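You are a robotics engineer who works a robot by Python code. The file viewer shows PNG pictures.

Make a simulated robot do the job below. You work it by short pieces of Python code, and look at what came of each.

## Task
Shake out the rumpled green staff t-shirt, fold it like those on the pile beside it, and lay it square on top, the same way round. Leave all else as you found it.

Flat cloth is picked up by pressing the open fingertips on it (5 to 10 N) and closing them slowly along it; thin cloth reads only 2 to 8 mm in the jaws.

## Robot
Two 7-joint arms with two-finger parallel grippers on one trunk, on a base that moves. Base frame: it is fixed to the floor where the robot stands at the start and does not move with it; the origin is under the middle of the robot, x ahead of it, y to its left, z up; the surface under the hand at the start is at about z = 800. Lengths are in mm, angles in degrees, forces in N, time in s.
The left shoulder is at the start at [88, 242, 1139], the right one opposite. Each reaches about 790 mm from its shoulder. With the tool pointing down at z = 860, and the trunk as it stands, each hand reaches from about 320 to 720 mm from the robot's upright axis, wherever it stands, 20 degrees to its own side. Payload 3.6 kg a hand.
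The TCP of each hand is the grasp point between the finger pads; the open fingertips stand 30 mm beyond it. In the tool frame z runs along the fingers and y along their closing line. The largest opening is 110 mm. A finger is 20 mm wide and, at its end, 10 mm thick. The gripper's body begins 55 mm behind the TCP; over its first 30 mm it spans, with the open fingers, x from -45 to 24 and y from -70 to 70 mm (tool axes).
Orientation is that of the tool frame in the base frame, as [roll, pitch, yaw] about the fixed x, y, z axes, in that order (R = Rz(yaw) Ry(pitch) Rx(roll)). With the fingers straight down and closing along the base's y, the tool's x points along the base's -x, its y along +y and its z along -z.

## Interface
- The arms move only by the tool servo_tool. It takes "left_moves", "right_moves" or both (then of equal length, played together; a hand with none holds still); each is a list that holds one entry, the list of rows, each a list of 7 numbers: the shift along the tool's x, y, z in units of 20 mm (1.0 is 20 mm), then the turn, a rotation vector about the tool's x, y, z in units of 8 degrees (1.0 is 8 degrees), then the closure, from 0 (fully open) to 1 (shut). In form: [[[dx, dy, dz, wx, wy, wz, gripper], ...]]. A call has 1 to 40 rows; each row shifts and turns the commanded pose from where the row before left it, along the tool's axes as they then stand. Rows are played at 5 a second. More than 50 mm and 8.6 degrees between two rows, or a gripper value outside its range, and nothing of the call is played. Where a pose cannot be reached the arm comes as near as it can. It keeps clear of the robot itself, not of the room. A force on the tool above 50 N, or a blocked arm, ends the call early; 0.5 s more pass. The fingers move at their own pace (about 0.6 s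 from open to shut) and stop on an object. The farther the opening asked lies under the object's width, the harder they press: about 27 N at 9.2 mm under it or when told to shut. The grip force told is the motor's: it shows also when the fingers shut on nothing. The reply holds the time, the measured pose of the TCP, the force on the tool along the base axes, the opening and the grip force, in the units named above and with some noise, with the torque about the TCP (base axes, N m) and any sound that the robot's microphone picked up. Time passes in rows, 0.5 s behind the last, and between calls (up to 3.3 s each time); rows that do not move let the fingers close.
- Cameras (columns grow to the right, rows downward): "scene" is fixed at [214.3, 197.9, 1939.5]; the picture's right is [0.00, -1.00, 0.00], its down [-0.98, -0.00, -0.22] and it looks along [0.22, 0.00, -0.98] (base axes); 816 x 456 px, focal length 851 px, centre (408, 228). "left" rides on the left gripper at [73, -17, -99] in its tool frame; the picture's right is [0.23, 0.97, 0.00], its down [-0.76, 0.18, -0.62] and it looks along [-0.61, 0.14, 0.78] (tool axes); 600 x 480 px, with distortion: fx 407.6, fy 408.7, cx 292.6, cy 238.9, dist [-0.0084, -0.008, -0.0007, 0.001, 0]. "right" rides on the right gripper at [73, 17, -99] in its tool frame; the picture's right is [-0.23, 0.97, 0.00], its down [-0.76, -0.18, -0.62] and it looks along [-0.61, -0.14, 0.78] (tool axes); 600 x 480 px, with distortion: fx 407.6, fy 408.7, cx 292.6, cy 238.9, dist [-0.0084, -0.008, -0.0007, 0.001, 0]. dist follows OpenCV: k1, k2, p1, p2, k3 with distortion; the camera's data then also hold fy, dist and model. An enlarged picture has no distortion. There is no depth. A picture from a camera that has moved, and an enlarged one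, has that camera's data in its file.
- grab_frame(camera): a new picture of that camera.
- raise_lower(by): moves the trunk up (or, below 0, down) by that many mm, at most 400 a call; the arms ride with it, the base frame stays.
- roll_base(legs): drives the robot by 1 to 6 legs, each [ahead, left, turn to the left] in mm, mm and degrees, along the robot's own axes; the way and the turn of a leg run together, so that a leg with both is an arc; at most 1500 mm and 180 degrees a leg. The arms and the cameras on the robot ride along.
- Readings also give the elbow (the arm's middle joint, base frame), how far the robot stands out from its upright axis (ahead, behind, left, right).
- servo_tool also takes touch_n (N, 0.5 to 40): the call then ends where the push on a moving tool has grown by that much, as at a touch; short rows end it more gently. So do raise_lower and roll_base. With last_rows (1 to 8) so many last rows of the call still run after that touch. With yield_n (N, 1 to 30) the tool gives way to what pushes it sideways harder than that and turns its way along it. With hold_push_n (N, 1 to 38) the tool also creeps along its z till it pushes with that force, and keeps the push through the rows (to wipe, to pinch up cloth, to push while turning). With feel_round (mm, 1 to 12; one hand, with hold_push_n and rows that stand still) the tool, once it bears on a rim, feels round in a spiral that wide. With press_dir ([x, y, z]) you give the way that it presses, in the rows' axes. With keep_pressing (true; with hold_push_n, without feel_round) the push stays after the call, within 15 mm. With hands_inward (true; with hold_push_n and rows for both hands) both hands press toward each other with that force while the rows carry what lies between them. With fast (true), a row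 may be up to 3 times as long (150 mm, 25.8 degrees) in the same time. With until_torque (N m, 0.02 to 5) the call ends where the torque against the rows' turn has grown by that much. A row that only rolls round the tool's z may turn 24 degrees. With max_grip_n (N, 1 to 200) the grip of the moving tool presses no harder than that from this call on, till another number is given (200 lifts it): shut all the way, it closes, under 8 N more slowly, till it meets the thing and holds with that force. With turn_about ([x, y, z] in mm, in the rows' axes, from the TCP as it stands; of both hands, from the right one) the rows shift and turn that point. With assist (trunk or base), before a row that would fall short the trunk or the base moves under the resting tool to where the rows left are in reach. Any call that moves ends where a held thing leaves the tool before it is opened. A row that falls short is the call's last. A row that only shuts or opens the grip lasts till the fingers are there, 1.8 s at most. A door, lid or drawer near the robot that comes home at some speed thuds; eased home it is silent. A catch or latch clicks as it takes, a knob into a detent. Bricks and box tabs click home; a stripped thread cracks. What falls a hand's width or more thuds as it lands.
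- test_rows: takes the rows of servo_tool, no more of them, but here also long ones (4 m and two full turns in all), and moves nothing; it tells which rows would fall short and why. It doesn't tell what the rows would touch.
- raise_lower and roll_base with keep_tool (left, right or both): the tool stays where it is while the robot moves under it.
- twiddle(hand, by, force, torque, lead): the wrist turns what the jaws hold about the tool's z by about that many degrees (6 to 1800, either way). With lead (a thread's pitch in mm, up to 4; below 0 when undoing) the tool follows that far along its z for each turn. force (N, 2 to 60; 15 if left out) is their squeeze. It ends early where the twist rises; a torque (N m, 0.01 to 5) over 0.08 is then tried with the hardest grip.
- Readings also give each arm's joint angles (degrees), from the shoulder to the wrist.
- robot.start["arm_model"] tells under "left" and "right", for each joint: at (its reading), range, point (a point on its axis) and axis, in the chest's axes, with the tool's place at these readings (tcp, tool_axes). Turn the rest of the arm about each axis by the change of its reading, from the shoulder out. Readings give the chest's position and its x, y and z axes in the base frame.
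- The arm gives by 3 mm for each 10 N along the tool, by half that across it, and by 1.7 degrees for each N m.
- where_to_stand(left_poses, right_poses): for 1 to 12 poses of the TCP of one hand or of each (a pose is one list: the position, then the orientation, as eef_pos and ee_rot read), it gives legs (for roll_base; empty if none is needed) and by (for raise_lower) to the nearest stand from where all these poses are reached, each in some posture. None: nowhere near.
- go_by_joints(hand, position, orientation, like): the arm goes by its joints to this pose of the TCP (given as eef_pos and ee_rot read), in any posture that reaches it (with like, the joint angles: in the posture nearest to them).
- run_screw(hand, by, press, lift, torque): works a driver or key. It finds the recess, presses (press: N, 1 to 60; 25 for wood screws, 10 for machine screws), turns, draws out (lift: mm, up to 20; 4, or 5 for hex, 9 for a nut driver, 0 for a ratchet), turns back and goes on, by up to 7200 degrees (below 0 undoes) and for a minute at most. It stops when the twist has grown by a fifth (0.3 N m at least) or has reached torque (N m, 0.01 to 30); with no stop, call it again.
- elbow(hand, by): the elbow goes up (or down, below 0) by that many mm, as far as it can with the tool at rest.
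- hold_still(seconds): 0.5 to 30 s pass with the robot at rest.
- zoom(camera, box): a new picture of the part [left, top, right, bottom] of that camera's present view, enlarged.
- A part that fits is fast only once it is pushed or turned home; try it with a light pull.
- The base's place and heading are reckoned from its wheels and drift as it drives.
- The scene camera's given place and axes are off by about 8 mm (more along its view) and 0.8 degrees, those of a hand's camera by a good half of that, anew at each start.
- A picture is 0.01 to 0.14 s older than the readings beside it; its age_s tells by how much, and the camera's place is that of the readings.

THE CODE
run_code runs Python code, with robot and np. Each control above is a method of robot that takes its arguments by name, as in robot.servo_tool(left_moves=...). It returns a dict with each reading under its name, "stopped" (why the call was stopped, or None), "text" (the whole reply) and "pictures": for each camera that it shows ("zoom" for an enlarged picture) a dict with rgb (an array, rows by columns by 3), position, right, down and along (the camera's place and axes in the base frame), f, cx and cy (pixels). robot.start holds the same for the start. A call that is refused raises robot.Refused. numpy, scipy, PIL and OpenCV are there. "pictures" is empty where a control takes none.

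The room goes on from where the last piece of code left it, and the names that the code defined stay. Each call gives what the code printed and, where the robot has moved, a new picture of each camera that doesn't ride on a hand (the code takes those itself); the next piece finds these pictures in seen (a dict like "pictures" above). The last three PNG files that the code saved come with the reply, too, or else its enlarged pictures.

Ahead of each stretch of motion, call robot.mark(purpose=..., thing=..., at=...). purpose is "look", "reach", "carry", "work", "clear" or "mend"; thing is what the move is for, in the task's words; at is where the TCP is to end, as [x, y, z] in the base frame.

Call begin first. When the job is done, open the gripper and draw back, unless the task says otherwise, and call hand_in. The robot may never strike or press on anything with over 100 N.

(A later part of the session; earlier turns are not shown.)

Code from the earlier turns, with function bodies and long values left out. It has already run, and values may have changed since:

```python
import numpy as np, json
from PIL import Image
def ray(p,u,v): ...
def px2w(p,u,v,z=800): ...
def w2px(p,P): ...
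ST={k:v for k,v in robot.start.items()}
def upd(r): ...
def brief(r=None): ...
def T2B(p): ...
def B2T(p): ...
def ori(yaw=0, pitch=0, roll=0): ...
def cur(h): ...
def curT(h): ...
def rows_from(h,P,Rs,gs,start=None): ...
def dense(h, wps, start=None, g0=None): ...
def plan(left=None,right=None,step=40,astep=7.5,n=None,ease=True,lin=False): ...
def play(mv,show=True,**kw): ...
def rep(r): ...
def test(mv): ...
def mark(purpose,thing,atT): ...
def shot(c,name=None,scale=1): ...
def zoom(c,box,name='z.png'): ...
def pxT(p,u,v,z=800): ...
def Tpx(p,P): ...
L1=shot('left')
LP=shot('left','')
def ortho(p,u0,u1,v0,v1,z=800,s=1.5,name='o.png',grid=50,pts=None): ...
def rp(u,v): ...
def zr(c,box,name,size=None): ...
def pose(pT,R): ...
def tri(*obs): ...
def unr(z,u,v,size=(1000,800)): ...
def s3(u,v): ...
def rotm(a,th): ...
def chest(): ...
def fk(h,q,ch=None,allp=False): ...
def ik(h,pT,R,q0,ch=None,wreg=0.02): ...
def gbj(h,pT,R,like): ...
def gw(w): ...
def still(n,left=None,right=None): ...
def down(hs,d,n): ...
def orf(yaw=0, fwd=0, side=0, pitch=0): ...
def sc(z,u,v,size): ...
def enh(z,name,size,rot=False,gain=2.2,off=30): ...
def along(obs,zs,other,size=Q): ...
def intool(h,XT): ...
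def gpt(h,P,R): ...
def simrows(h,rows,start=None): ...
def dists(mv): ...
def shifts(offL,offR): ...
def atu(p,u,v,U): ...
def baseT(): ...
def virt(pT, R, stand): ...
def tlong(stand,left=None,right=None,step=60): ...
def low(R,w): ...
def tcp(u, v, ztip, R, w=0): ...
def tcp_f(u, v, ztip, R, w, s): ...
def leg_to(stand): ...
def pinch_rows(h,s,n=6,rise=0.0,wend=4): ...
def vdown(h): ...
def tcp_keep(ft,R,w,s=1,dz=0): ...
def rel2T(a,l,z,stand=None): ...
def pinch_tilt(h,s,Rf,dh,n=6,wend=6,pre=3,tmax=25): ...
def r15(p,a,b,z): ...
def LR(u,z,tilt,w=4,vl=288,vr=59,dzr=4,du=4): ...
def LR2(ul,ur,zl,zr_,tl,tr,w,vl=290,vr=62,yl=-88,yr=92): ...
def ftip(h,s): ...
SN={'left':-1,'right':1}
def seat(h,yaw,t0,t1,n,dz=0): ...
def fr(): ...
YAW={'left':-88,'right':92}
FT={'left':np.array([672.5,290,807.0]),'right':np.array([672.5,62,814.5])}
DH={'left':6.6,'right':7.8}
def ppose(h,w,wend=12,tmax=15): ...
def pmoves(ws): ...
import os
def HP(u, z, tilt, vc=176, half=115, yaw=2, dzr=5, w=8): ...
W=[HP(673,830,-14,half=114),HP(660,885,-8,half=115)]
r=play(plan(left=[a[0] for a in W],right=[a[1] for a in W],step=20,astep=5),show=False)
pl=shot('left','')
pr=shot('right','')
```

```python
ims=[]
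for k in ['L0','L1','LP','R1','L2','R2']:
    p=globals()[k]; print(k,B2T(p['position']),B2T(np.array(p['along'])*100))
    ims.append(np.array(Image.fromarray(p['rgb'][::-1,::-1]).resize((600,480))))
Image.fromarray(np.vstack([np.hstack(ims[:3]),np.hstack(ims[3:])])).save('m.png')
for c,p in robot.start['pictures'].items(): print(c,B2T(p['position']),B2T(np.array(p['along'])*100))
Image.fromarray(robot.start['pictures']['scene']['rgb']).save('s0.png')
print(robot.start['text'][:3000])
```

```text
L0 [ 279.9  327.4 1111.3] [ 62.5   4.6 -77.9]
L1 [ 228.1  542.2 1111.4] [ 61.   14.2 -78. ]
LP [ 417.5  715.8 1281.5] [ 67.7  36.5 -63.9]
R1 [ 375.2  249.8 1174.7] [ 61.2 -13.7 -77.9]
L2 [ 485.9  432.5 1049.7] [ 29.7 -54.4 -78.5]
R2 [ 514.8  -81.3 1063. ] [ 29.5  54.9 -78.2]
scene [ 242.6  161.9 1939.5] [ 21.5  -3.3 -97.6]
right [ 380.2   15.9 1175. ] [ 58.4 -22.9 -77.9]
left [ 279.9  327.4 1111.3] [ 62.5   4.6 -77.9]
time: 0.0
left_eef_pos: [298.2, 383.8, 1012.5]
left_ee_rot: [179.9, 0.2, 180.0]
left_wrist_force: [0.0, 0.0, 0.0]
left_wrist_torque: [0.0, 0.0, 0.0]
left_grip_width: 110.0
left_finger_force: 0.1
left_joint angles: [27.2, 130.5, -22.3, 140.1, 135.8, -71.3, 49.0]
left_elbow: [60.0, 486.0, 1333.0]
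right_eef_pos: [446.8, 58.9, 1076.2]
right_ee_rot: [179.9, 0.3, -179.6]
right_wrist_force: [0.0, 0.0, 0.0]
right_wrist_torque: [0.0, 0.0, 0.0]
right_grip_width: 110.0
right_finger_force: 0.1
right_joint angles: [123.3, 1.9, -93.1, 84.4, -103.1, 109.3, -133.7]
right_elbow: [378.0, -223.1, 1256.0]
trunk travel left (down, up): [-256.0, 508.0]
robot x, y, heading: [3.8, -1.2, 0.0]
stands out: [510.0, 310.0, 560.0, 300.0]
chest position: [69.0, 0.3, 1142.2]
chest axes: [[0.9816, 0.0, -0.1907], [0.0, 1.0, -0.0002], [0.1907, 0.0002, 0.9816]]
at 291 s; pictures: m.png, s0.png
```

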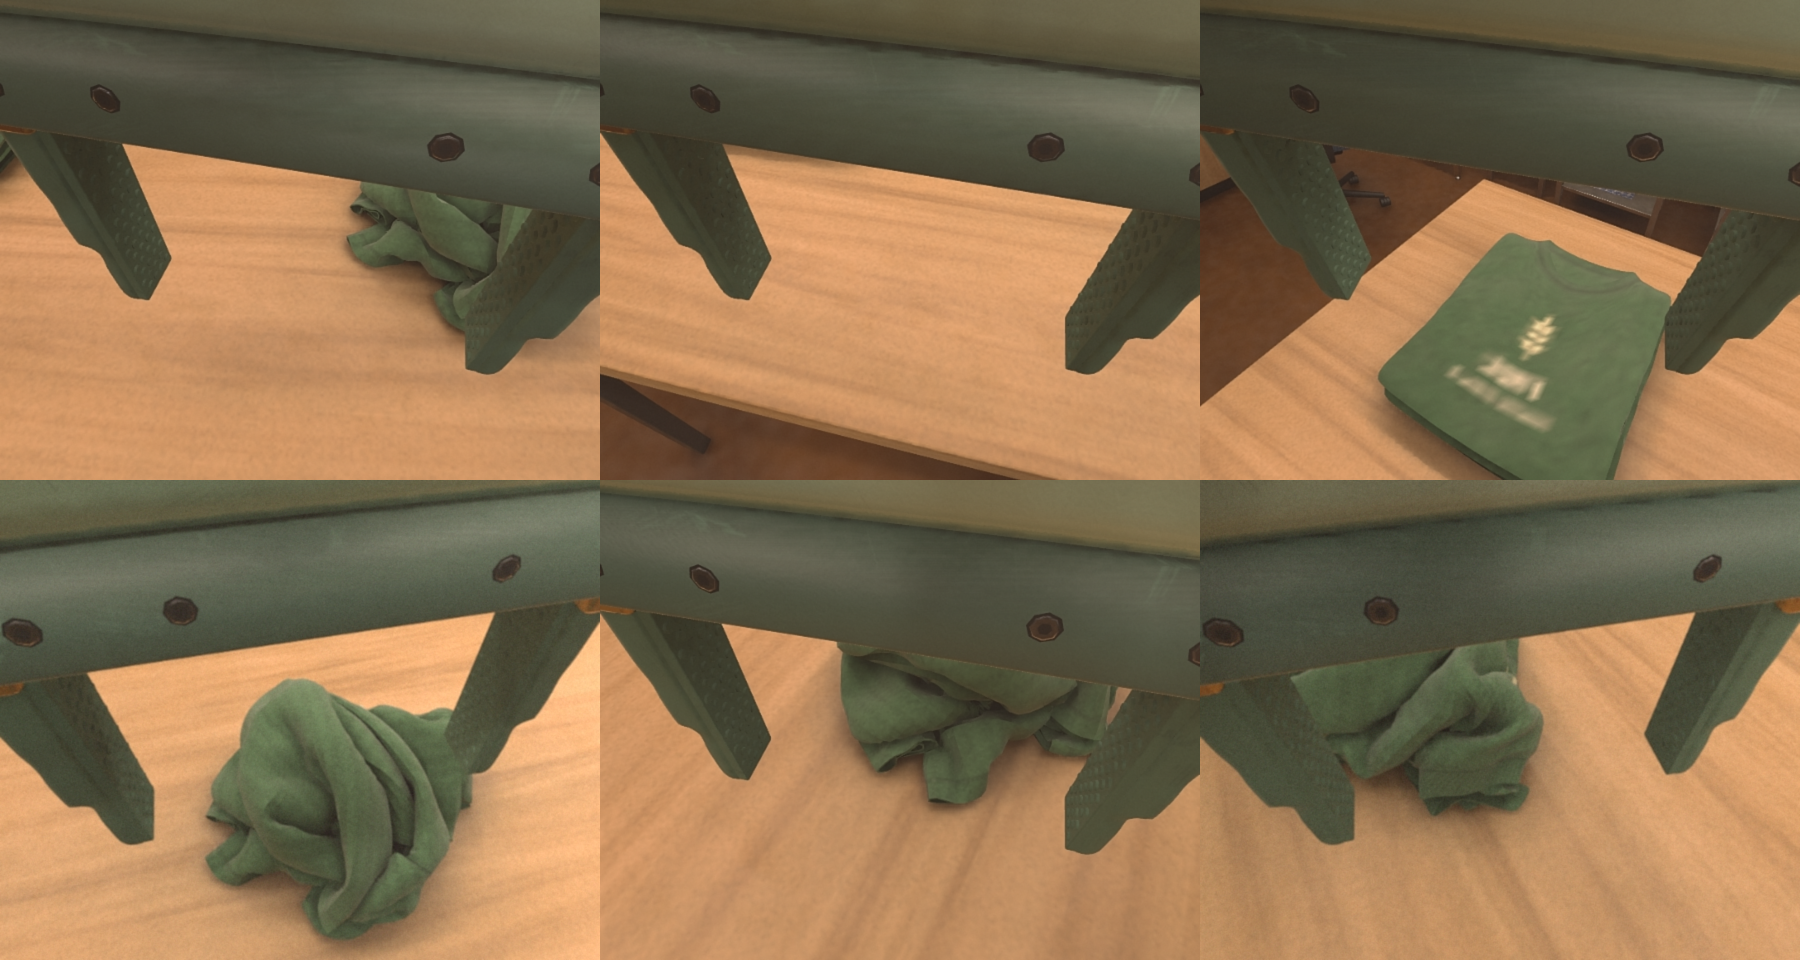

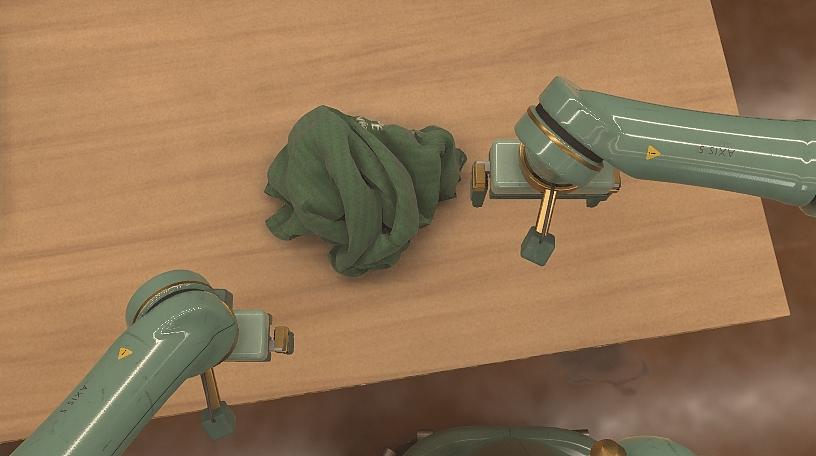

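```python
im=Image.fromarray(L1['rgb'][::-1,::-1]).crop((0,350,200,480)).resize((1000,650),Image.LANCZOS); im=im.point(lambda x:min(255,int(x*2))); im.save('leg.png')
for (x,y) in [(110,440),(105,453),(97,450),(0,380),(0,400)]:
    print((x,y),[pxT(L1,599-x,479-y,z) for z in (0,300,500)])
S=robot.start['pictures']['scene']
for (x,y) in [(385,450),(420,432),(500,427),(590,432),(690,455)]:
    print((x,y),[np.round(px2w(S,x,y,z)) for z in (100,250,400,1000)])
Image.fromarray(S['rgb'][380:456,350:750]).resize((1600,304),Image.LANCZOS).save('base.png')
ortho(LP,500,1000,620,1040,z=852,s=1.8,name='o.png');
```

```text
(110, 440) [array([ 359.3, 1081.3,    0. ]), array([323.9, 935.8, 300. ]), array([300.3, 838.8, 500. ])]
(105, 453) [array([ 329.4, 1078.2,    0. ]), array([302.1, 933.5, 300. ]), array([283.8, 837.1, 500. ])]
(97, 450) [array([ 330.9, 1101.2,    0. ]), array([303.2, 950.3, 300. ]), array([284.7, 849.7, 500. ])]
(0, 380) [array([ 427. , 1457.5,    0. ]), array([ 373.3, 1210.5,  300. ]), array([ 337.5, 1045.7,  500. ])]
(0, 400) [array([ 380., 1421.,    0.]), array([ 339. , 1183.8,  300. ]), array([ 311.7, 1025.6,  500. ])]
(385, 450) [array([148., 246., 100.]), array([153., 242., 250.]), array([159., 238., 400.]), array([ 180.,  222., 1000.])]
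(420, 432) [array([185., 173., 100.]), array([187., 175., 250.]), array([190., 177., 400.]), array([ 199.,  185., 1000.])]
(500, 427) [array([196.,   4., 100.]), array([197.,  20., 250.]), array([199.,  36., 400.]), array([ 205.,   99., 1000.])]
(590, 432) [array([ 186., -185.,  100.]), array([ 188., -154.,  250.]), array([ 191., -122.,  400.]), array([ 200.,    2., 1000.])]
(690, 455) [array([ 140., -392.,  100.]), array([ 146., -344.,  250.]), array([ 152., -296.,  400.]), array([ 176., -103., 1000.])]
at 291 s; pictures: leg.png, base.png, o.png
```

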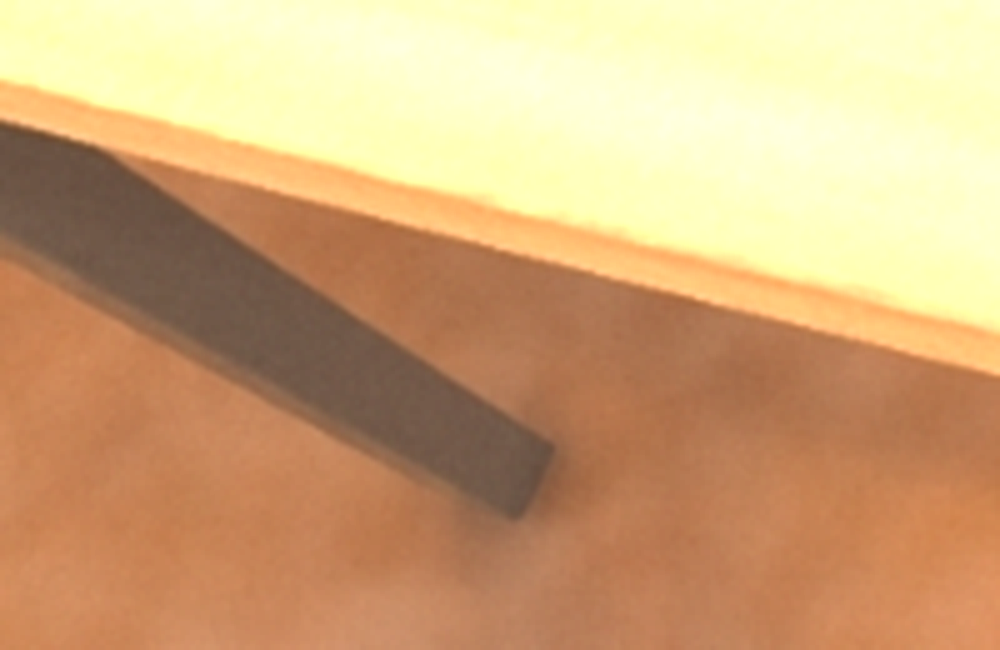

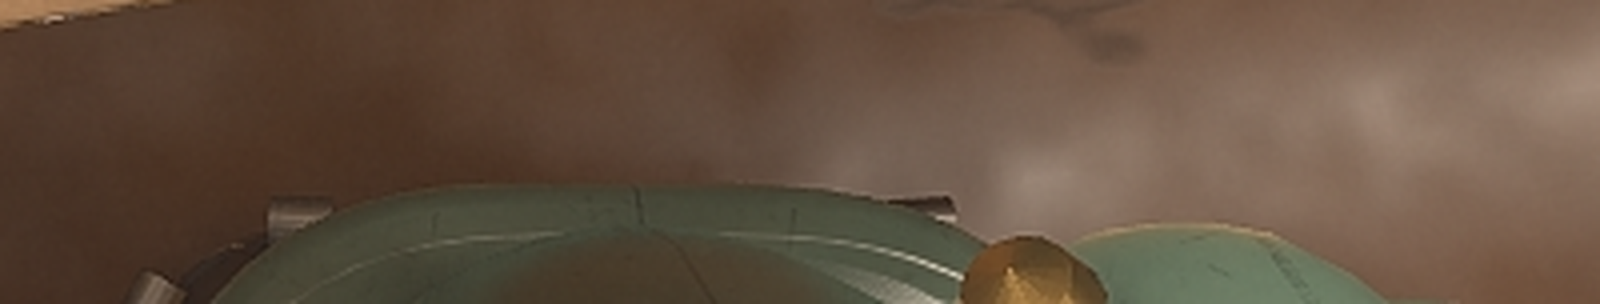

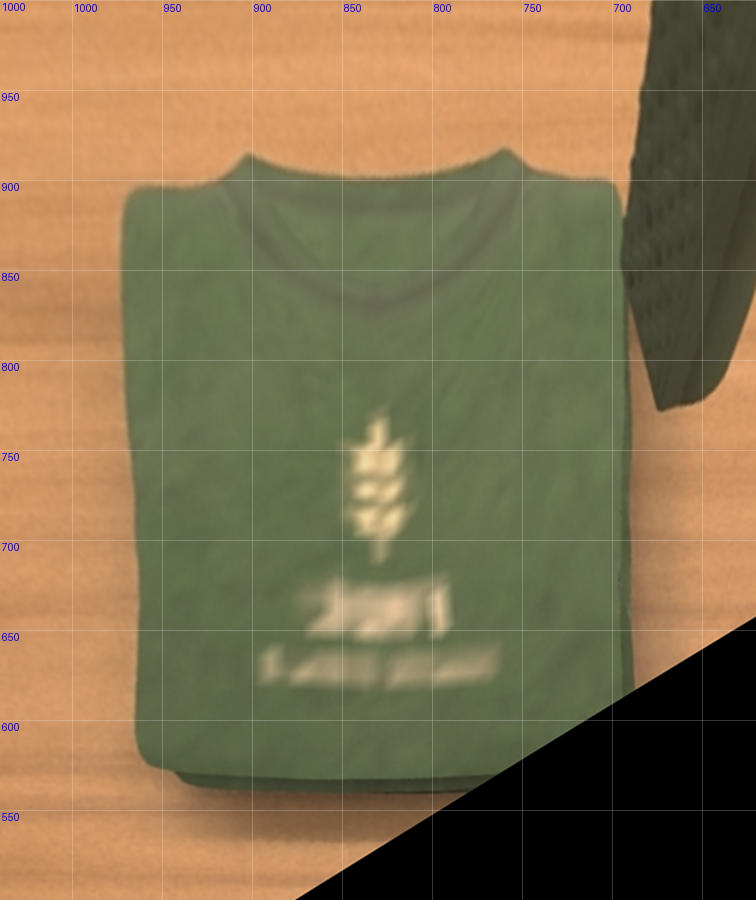

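```python
STAND=(200,725,6)
def HQ(u,z,tilt,vc=822,yaw=0,w=8,half=115.5,dzr=5):
    # near fingertips' midpoint at (u,vc,z); package axis at `yaw`; hand line is square to the package axis
    a=orf(-90+yaw,tilt);b=orf(90+yaw,tilt)
    g=1.0 if w<=8 else gw(w)
    y=np.radians(yaw-2.3); d=np.array([-np.sin(y),np.cos(y),0])*half; c=np.array([u,vc,z],float)
    return (tcp_keep(c+d,a,w,-1),a,g),(tcp_keep(c-d+[0,0,dzr],b,w,1),b,g)
LIFT=[HQ(630,960,-4,vc=182,yaw=1),HQ(580,1040,0,vc=196,yaw=-0.5),HQ(548,1110,0,vc=213,yaw=-2.5),HQ(540,1170,0,vc=223,yaw=-3.5)]
mvL=plan(left=[a[0] for a in LIFT],right=[a[1] for a in LIFT],step=25,astep=5)
test(mvL)
LAY=[HQ(555,1170,0),HQ(555,1112,0),HQ(600,1100,0),HQ(660,1060,-3),HQ(735,1000,-6),HQ(795,940,-5),HQ(822,905,0),HQ(839,882,0),HQ(845,880,8,w=30),HQ(870,878,20,w=45),HQ(900,878,30,w=50)]
print(tlong(STAND,left=[a[0] for a in LAY],right=[a[1] for a in LAY]))
```

```text
15 rows: left hand would fall short: row 13, 14, 15 (row 13: joint 5 at its end (1 is at the shoulder); short by 4.0 mm and 0.0 degrees; another posture of the arm reaches the last pose; with assist the robot looks for a place from which the rows are in reach)
right hand would fall short: row 13, 14, 15 (row 13: joint 5 at its end (1 is at the shoulder); short by 7.0 mm and 0.0 degrees; another posture of the arm reaches the last pose; with assist the robot looks for a place from which the rows are in reach)
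left hand would fall short: row 1, 2 (row 1: joint 5 at its end (1 is at the shoulder); short by 45.0 mm and 1.0 degrees; another posture of the arm reaches the last pose; with assist the robot looks for a place from which the rows are in reach)
right hand would fall short: row 1, 2 (row 1: joint 5 at its end (1 is at the shoulder); short by 50.0 mm and 1.0 degrees; another posture of the arm reaches the last pose; with assist the robot looks for a place from which the rows are in reach)
at 291 s; pictures: scene
```

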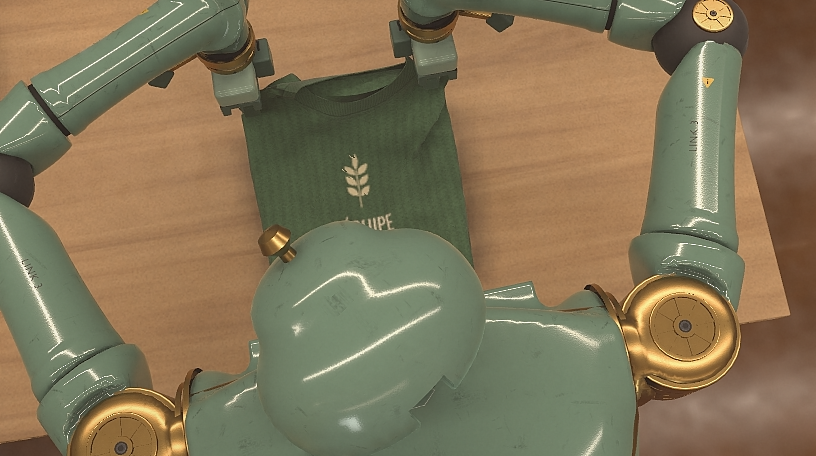

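```python
for t in (10,18,26,34):
    LIFT=[HQ(630,960,-2,vc=182,yaw=1),HQ(580,1040,t*0.35,vc=196,yaw=-0.5),HQ(548,1110,t*0.75,vc=213,yaw=-2.5),HQ(540,1160,t,vc=223,yaw=-3.5)]
    print(t); test(plan(left=[a[0] for a in LIFT],right=[a[1] for a in LIFT],step=25,astep=5))
    LAY=[HQ(555,1160,t),HQ(555,1112,t*0.8),HQ(600,1100,t*0.6),HQ(660,1060,t*0.3),HQ(735,1000,-3),HQ(795,940,-5),HQ(822,905,-5),HQ(839,882,-5),HQ(845,880,3,w=30),HQ(870,878,15,w=45),HQ(900,878,25,w=50)]
    print(tlong(STAND,left=[a[0] for a in LAY],right=[a[1] for a in LAY]))
```

```text
10
14 rows: every row is in reach
left hand would fall short: row 8 (row 8: the arm is stretched; short by 15.0 mm and 0.0 degrees; another posture of the arm reaches the last pose; with assist the robot looks for a place from which the rows are in reach)
18
14 rows: every row is in reach
left hand would fall short: row 8 (row 8: the arm is stretched; short by 16.0 mm and 0.0 degrees; another posture of the arm reaches the last pose; with assist the robot looks for a place from which the rows are in reach)
26
14 rows: every row is in reach
left hand would fall short: row 8 (row 8: the arm is stretched; short by 16.0 mm and 0.0 degrees; another posture of the arm reaches the last pose; with assist the robot looks for a place from which the rows are in reach)
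34
15 rows: every row is in reach
left hand would fall short: row 8 (row 8: the arm is stretched; short by 16.0 mm and 0.0 degrees; another posture of the arm reaches the last pose; with assist the robot looks for a place from which the rows are in reach)
at 291 s; pictures: scene
```

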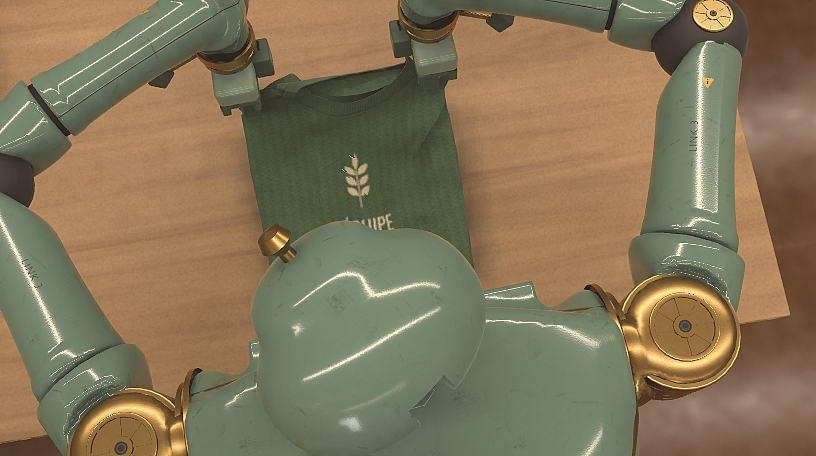

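```python
t=12
for S_ in [(200,725,2.5),(202,735,2.5),(202,735,0),(202,735,-2)]:
    for te in (-5,-10):
        LAY=[HQ(555,1160,t),HQ(555,1112,t*0.8),HQ(600,1100,t*0.6),HQ(660,1060,t*0.3),HQ(735,1000,-3),HQ(795,940,-5),HQ(822,905,te),HQ(839,882,te),HQ(845,880,3,w=30),HQ(870,878,15,w=45),HQ(900,878,25,w=50)]
        print(S_,te,tlong(S_,left=[a[0] for a in LAY],right=[a[1] for a in LAY]).replace('another posture of the arm reaches the last pose; with assist the robot looks for a place from which the rows are in reach',''))
```

```text
(200, 725, 2.5) -5 right hand would fall short: row 8 (row 8: the arm is stretched; short by 9.0 mm and 0.0 degrees; )
(200, 725, 2.5) -10 left hand would fall short: row 8 (row 8: the arm is stretched; short by 22.0 mm and 0.0 degrees; )
right hand would fall short: row 7, 8, 9 (row 7: the arm is stretched; short by 7.0 mm and 1.0 degrees; )
(202, 735, 2.5) -5 every row is in reach
(202, 735, 2.5) -10 left hand would fall short: row 8 (row 8: the arm is stretched; short by 19.0 mm and 0.0 degrees; )
right hand would fall short: row 8 (row 8: the arm is stretched; short by 29.0 mm and 0.0 degrees; )
(202, 735, 0) -5 right hand would fall short: row 8 (row 8: the arm is stretched; short by 17.0 mm and 0.0 degrees; )
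(202, 735, 0) -10 left hand would fall short: row 8 (row 8: the arm is stretched; short by 3.0 mm and 0.0 degrees; )
right hand would fall short: row 7, 8, 9 (row 7: the arm is stretched; short by 12.0 mm and 1.0 degrees; )
(202, 735, -2) -5 right hand would fall short: row 7, 8, 9 (row 7: the arm is stretched; short by 5.0 mm and 0.0 degrees; )
(202, 735, -2) -10 right hand would fall short: row 7, 8, 9 (row 7: the arm is stretched; short by 22.0 mm and 2.0 degrees; )
at 291 s; pictures: scene
```

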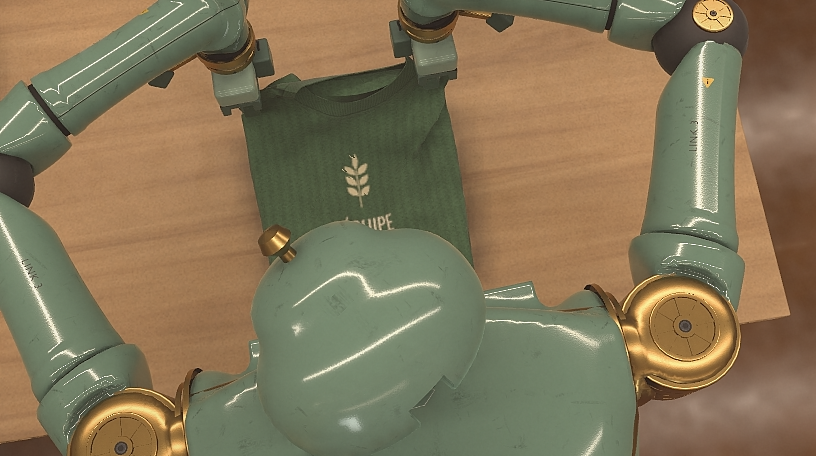

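```python
STAND=(202,735,2.5)
t=12
LIFT=[HQ(630,960,-2,vc=183,yaw=1.7),HQ(580,1040,4,vc=201,yaw=1),HQ(545,1110,9,vc=222,yaw=0.3),HQ(535,1162,12,vc=235,yaw=0)]
mv=plan(left=[a[0] for a in LIFT],right=[a[1] for a in LIFT],step=20,astep=5)
if 'every row' in test(mv)['text']:
    mark('carry','folded green t-shirt (lift off the table)',LIFT[-1][0][0])
    r=play(mv); fr()
pl=shot('left',''); pr=shot('right','')
Image.fromarray(np.hstack([pl['rgb'][::-1,::-1],pr['rgb'][::-1,::-1]])).save('h.png')
```

```text
18 rows: every row is in reach
t 296.1 stopped: None
  left T [ 541.7  349.5 1192.4] rot [168.0, 0.0, 99.1] F [1.1, -0.2, -0.6] w 6.7 gf 26.6 J [141.4, 48.5, -86.5, 122.2, 163.4, -124.2, 27.9] elT [ 418.1  613.3 1295.9]
  right T [ 533.   118.9 1198.4] rot [-168.1, -0.2, -81.1] F [0.4, -0.4, -0.8] w 7.0 gf 14.8 J [142.8, 21.4, -85.2, 112.0, 160.7, -115.6, 43.9] elT [ 502.9 -167.8 1350.1]
  > left joints allow a turn about the tool's z of: [200.0, -170.0]
  > right joints allow a turn about the tool's z of: [150.0, -230.0]
left near [ 539.8  349.5 1161.3] far [ 556.1  349.5 1164.8] F [1.1, -0.2, -0.6] Tq [ -1.5 182.5  10. ] w 6.7 gf 26.6
right near [ 530.8  118.8 1167.3] far [ 547.5  118.8 1170.8] F [0.4, -0.4, -0.8] Tq [101.4  64.9  20. ] w 7.0 gf 14.8
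at 296 s; pictures: scene, h.png
```

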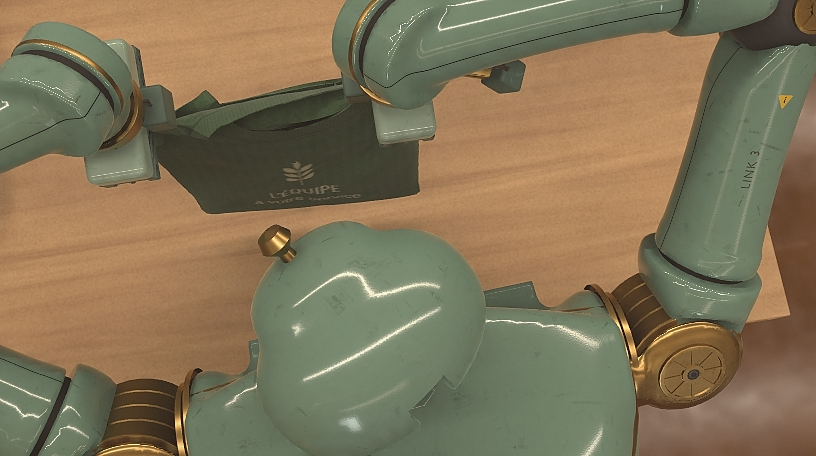

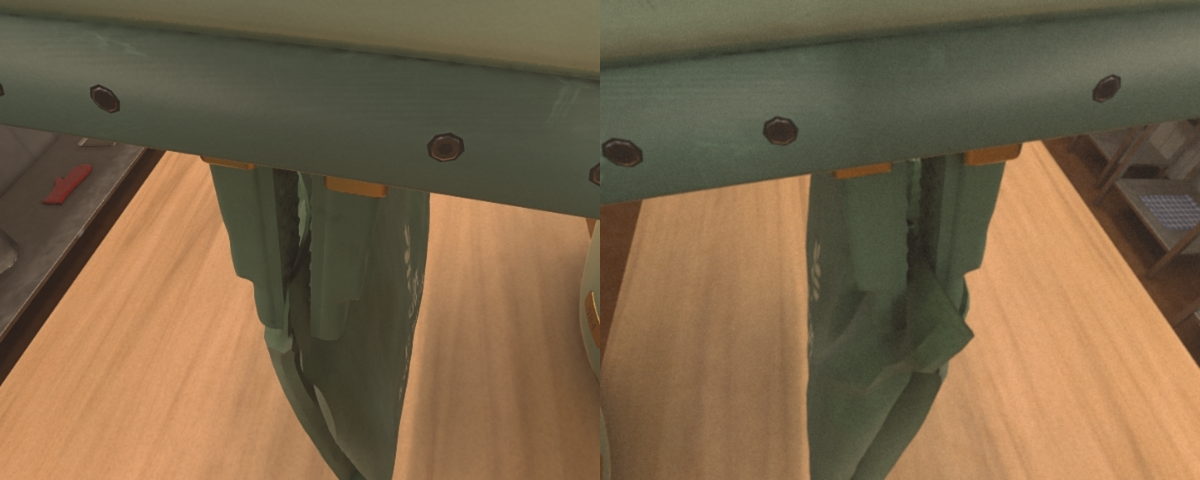

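```python
ps=shot('scene','')
zs=zoom('scene',(130,60,450,240),'zs.png')
for (x,y) in [(205,212),(419,193)]:
    print([pxT(ps,x,y,z) for z in (870,890,910)])
print(leg_to(STAND), ST['stands out'])
```

```text
[array([539. , 381.9, 870. ]), array([533.5, 377.7, 890. ]), array([527.9, 373.6, 910. ])]
[array([521.9, 104.4, 870. ]), array([516.7, 105.5, 890. ]), array([511.5, 106.6, 910. ])]
[47.42412373208882, 585.040707701487, 0.0] [410.0, 310.0, 520.0, 390.0]
at 296 s; pictures: zs.png
```

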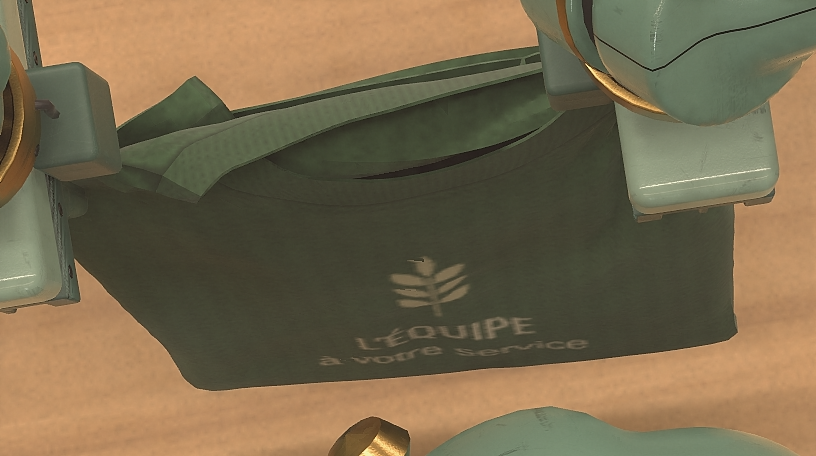

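```python
mark('carry','folded green t-shirt (to the pile)',curT('left')+[22,587,0])
r=upd(robot.roll_base(legs=[leg_to(STAND)])); rep(r); print(baseT()); fr()
pl=shot('left',''); pr=shot('right','')
Image.fromarray(np.hstack([pl['rgb'][::-1,::-1],pr['rgb'][::-1,::-1]])).save('h.png')
a=ortho(pl,480,1000,640,1020,z=852,s=1.7,name='ol.png',grid=50)
b=ortho(pr,480,1000,640,1020,z=852,s=1.7,name='or.png',grid=50)
Image.fromarray(np.hstack([np.array(Image.open('ol.png')),np.array(Image.open('or.png'))])).save('o.png')
os.remove('ol.png');os.remove('or.png')
```

```text
t 300.2 stopped: None
  left T [ 564.8  944.3 1192.8] rot [168.1, -0.1, 98.8] F [0.9, -0.3, -0.4] w 6.7 gf 26.6 J [141.4, 48.5, -86.5, 122.2, 163.4, -124.2, 28.0] elT [ 441.8 1210.  1295.9]
  right T [ 555.3  713.8 1198.4] rot [-168.1, -0.1, -81.4] F [0.3, -0.5, -0.7] w 7.0 gf 14.9 J [142.8, 21.4, -85.2, 112.0, 160.7, -115.6, 43.9] elT [ 523.6  428.4 1349.9]
(np.float64(204.06389120847598), np.float64(745.0501783805272), 2.1999999999999993)
left near [ 562.8  944.3 1161.7] far [ 579.1  944.3 1165.2] F [0.9, -0.3, -0.4] Tq [-14.5 164.3  10. ] w 6.7 gf 26.6
right near [ 553.2  713.8 1167.3] far [ 569.8  713.7 1170.8] F [0.3, -0.5, -0.7] Tq [108.2  43.6  20. ] w 7.0 gf 14.9
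at 301 s; pictures: scene, h.png, o.png
```

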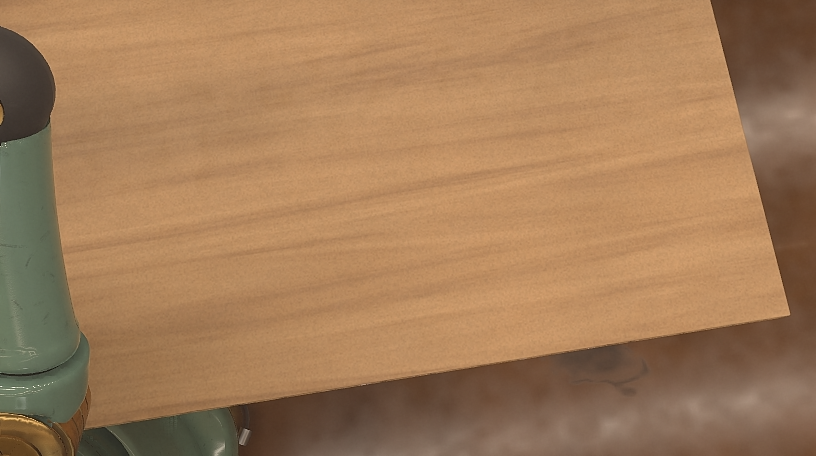

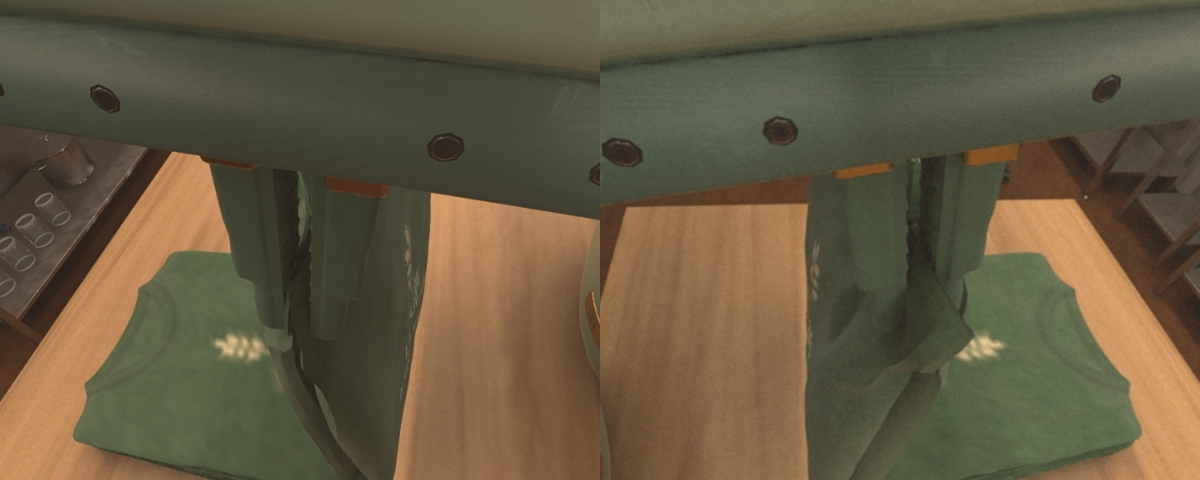

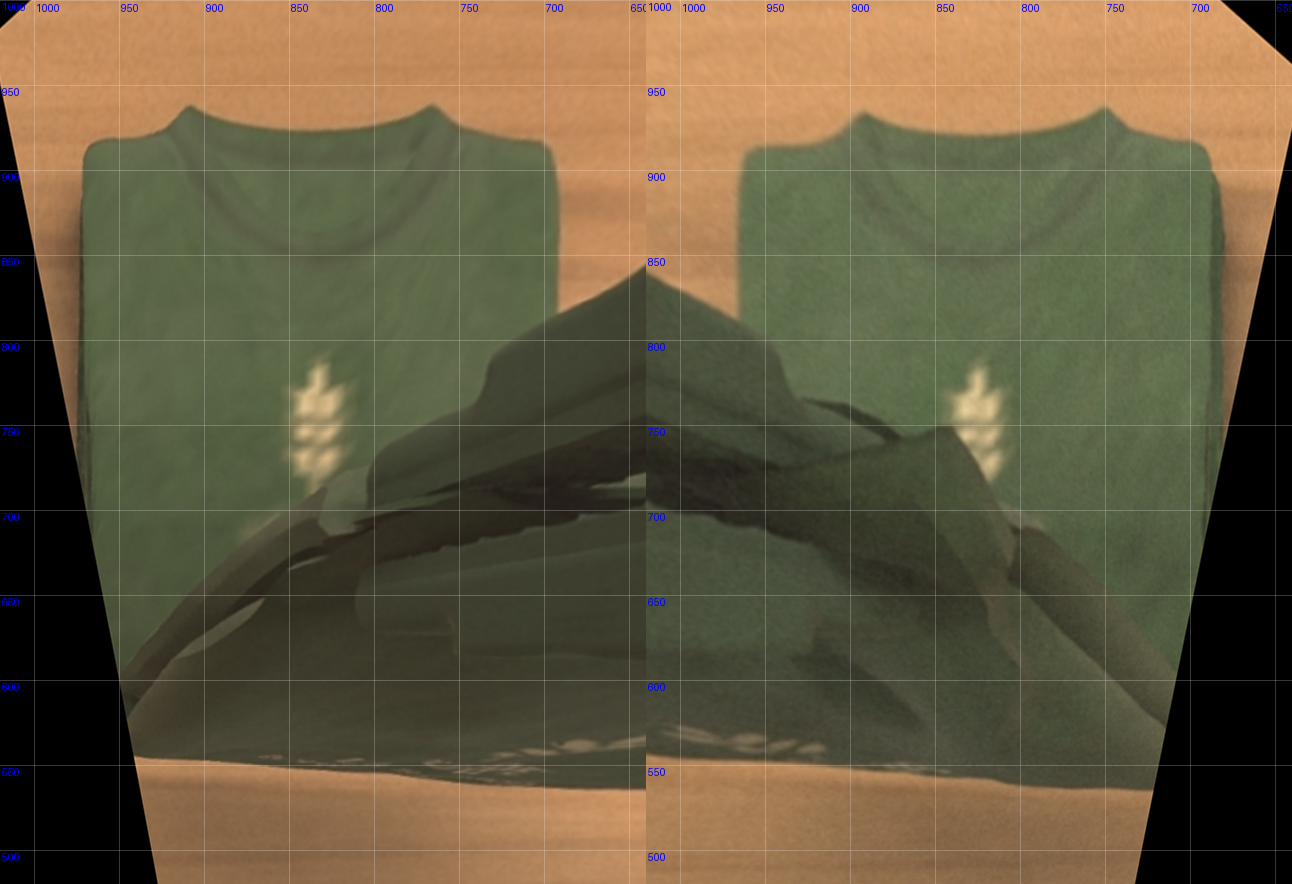

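```python
def rp(p,x,y,z): return pxT(p,599-x,479-y,z)
print('right cam table corners',rp(pr,26,207,800),rp(pr,475,199,800),'near edge',rp(pr,1,320,800),'far edge',rp(pr,598,385,800))
print('left cam far edge',rp(pl,167,152,800),rp(pl,1,385,800))
# wood grain offset between the two cameras on the table in front of the pile
A=ortho(pl,330,520,640,860,z=800,s=1.5,name=None,grid=0); B=ortho(pr,330,520,760,980,z=800,s=1.5,name=None,grid=0)
zl=zoom('left',(330,0,600,260),''); zrr=zoom('right',(0,0,270,260),'')
a=ortho(zl,780,1000,660,1010,z=845,s=2.2,name='ol.png',grid=20)
b=ortho(zrr,780,1000,660,1010,z=845,s=2.2,name='or.png',grid=20)
Image.fromarray(np.hstack([np.array(Image.open('ol.png')),np.array(Image.open('or.png'))])).save('o.png')
os.remove('ol.png');os.remove('or.png')
zr('left',(400,0,600,100),'z1.png',(1000,500)); zr('right',(0,0,200,100),'z2.png',(1000,500));
```

```text
right cam table corners [ 309.5 1134.6  800. ] [1106.2 1129.9  800. ] near edge [313.3 945.8 800. ] far edge [1101.   738.9  800. ]
left cam far edge [1113.   378.6  800. ] [1127.4  919.8  800. ]
at 301 s; pictures: o.png, z1.png, z2.png
```

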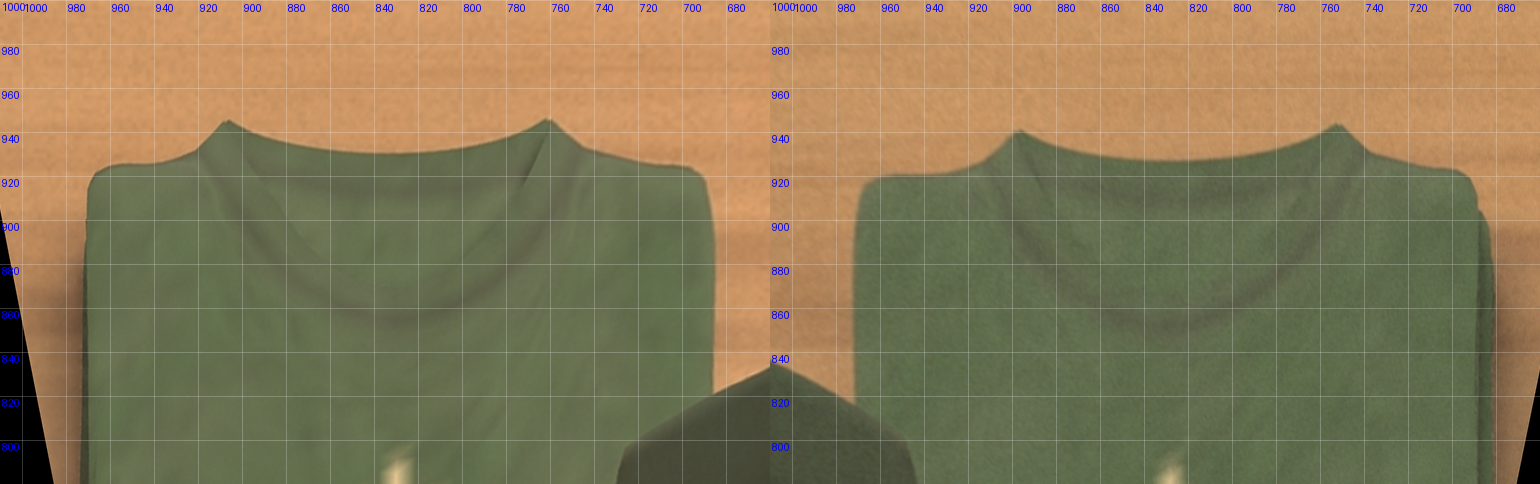

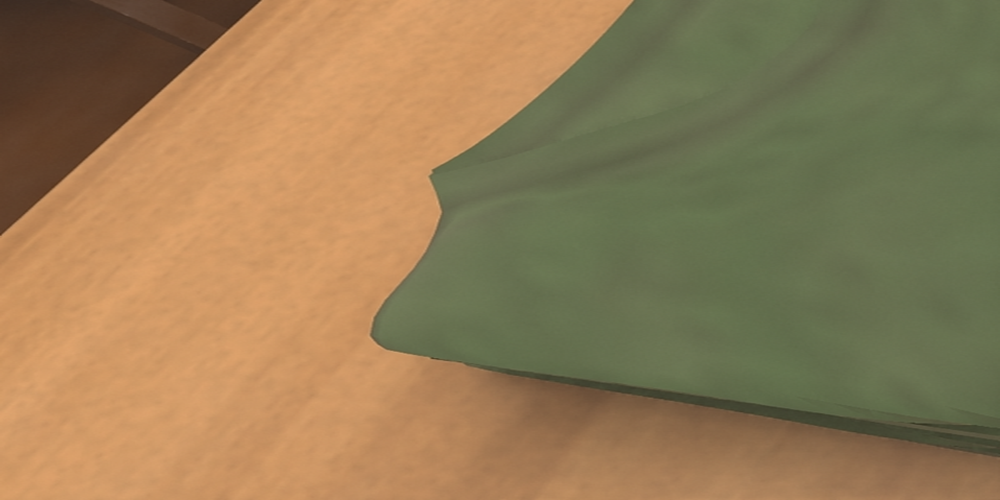

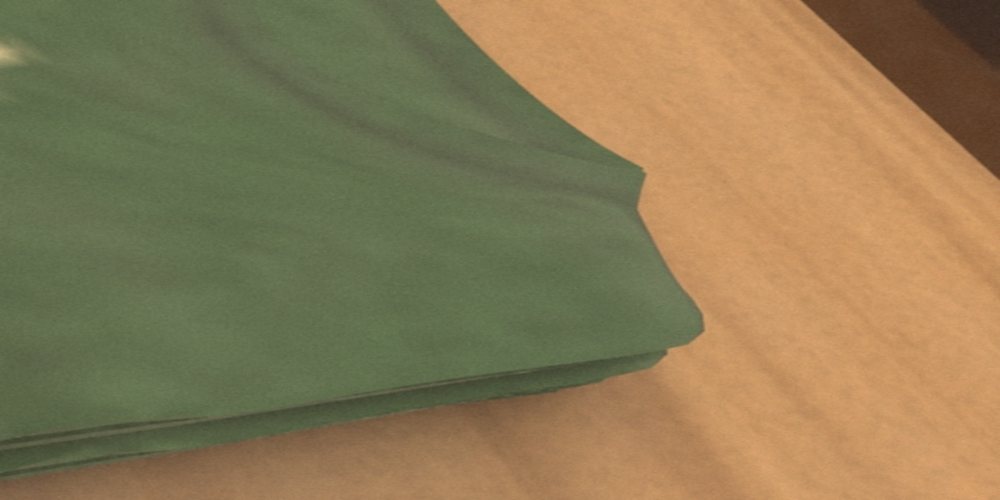

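```python
ps=shot('scene',''); zs=zoom('scene',(0,330,300,456),'zs.png')
for (x,y) in [(250,405),(250,432),(238,440),(232,410)]:
    print((x,y),[pxT(ps,x,y,z) for z in (100,250)])
def HK(u,z,tilt,phi,vc=828,yaw=0.4,w=8,half=115.5,dzr=5):
    # phi: direction of the cloth at the hands (90 = hanging, 0 = lying); the left pinch sits 9 mm farther from the fold
    a=orf(-90+yaw,tilt);b=orf(90+yaw,tilt)
    g=1.0 if w<=8 else gw(w)
    y=np.radians(yaw+1.2*phi/90); d=np.array([-np.sin(y),np.cos(y),0])*half+4.6*np.array([np.cos(np.radians(phi)),0,np.sin(np.radians(phi))]); c=np.array([u,vc,z],float)
    return (tcp_keep(c+d,a,w,-1),a,g),(tcp_keep(c-d+[0,0,dzr],b,w,1),b,g)
for S_ in [baseT(),(220,745,2.2)]:
  for te in (-5,0,5):
    LAY=[HK(572,1108,10,90),HK(617,1096,7,80),HK(677,1056,4,70),HK(752,996,0,60),HK(812,936,te,45),HK(839,901,te,25),HK(856,878,te,5),HK(862,876,te+6,0,w=30),HK(887,874,18,0,w=45),HK(917,874,28,0,w=50)]
    print(np.round(S_),te,tlong(S_,left=[a[0] for a in LAY],right=[a[1] for a in LAY]).replace('another posture of the arm reaches the last pose; with assist the robot looks for a place from which the rows are in reach',''))
```

```text
(250, 405) [array([319.1, 488.6, 100. ]), array([312.9, 461.9, 250. ])]
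(250, 432) [array([263.9, 494.8, 100. ]), array([262.1, 467.7, 250. ])]
(238, 440) [array([251.5, 521.5, 100. ]), array([250.7, 492.2, 250. ])]
(232, 410) [array([314.6, 527.3, 100. ]), array([308.8, 497.5, 250. ])]
[204. 745.   2.] -5 left hand would fall short: row 7, 8 (row 7: the arm is stretched; short by 13.0 mm and 0.0 degrees; )
right hand would fall short: row 7, 8 (row 7: the arm is stretched; short by 25.0 mm and 0.0 degrees; )
[204. 745.   2.] 0 every row is in reach
[204. 745.   2.] 5 every row is in reach
[220. 745.   2.] -5 every row is in reach
[220. 745.   2.] 0 every row is in reach
[220. 745.   2.] 5 every row is in reach
at 301 s; pictures: scene, zs.png
```

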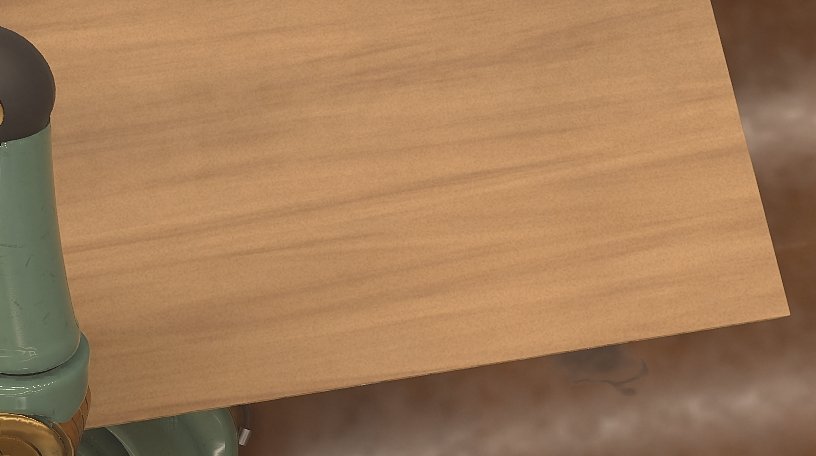

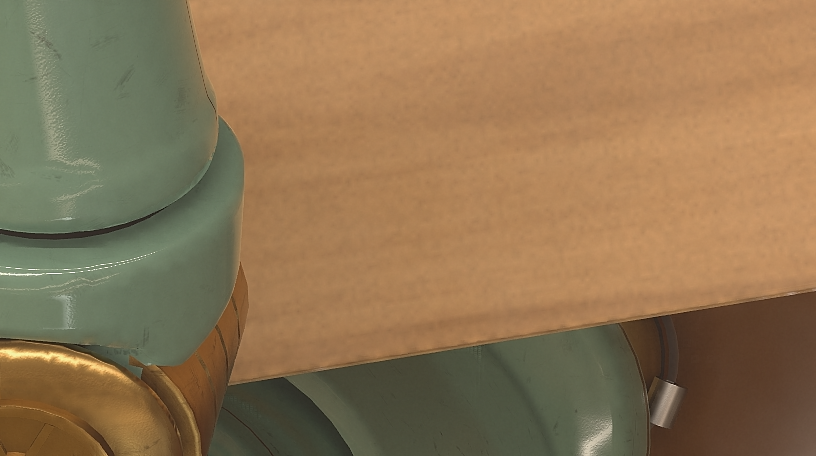

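```python
LAY=[HK(570,1130,11,90),HK(580,1106,10,90),HK(619,1092,7,80),HK(677,1054,4,70),HK(745,1000,2,60)]
mv=plan(left=[a[0] for a in LAY],right=[a[1] for a in LAY],step=15,astep=5)
if 'every row' in test(mv)['text']:
    mark('carry','folded green t-shirt (lay it on the pile)',HK(856,878,0,5)[0][0])
    r=play(mv); fr()
def look2(z=852,u0=520,u1=1000,s=1.7):
    global pl,pr
    pl=shot('left',''); pr=shot('right','')
    Image.fromarray(np.hstack([pl['rgb'][::-1,::-1],pr['rgb'][::-1,::-1]])).save('h.png')
    ortho(pl,u0,u1,640,1020,z=z,s=s,name='ol.png',grid=50); ortho(pr,u0,u1,640,1020,z=z,s=s,name='or.png',grid=50)
    Image.fromarray(np.hstack([np.array(Image.open('ol.png')),np.array(Image.open('or.png'))])).save('o.png')
    os.remove('ol.png');os.remove('or.png')
look2()
```

```text
20 rows: every row is in reach
t 305.4 stopped: None
  left T [ 753.2  943.8 1033.9] rot [177.7, 0.0, 99.4] F [0.9, -0.3, -0.3] w 6.8 gf 26.6 J [108.7, 33.9, -87.6, 87.3, 134.3, -117.9, 1.5] elT [ 545.3 1148.8 1185. ]
  right T [ 753.1  712.7 1031. ] rot [-177.9, 0.0, -80.5] F [0.0, -0.3, -0.3] w 7.0 gf 14.8 J [109.4, 15.9, -88.9, 79.9, 134.1, -115.4, 14.5] elT [ 605.6  461.1 1192.9]
  > left joints allow a turn about the tool's z of: [200.0, -200.0]
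  > right joints allow a turn about the tool's z of: [190.0, -210.0]
left near [ 746.   943.7 1003.6] far [ 762.8  943.9 1004.3] F [0.9, -0.3, -0.3] Tq [-32.2 116.5  20. ] w 6.8 gf 26.6
right near [ 745.7  712.6 1000.7] far [ 762.7  712.8 1001.3] F [0.0, -0.3, -0.3] Tq [92.   5.7  0. ] w 7.0 gf 14.8
at 306 s; pictures: scene, h.png, o.png
```

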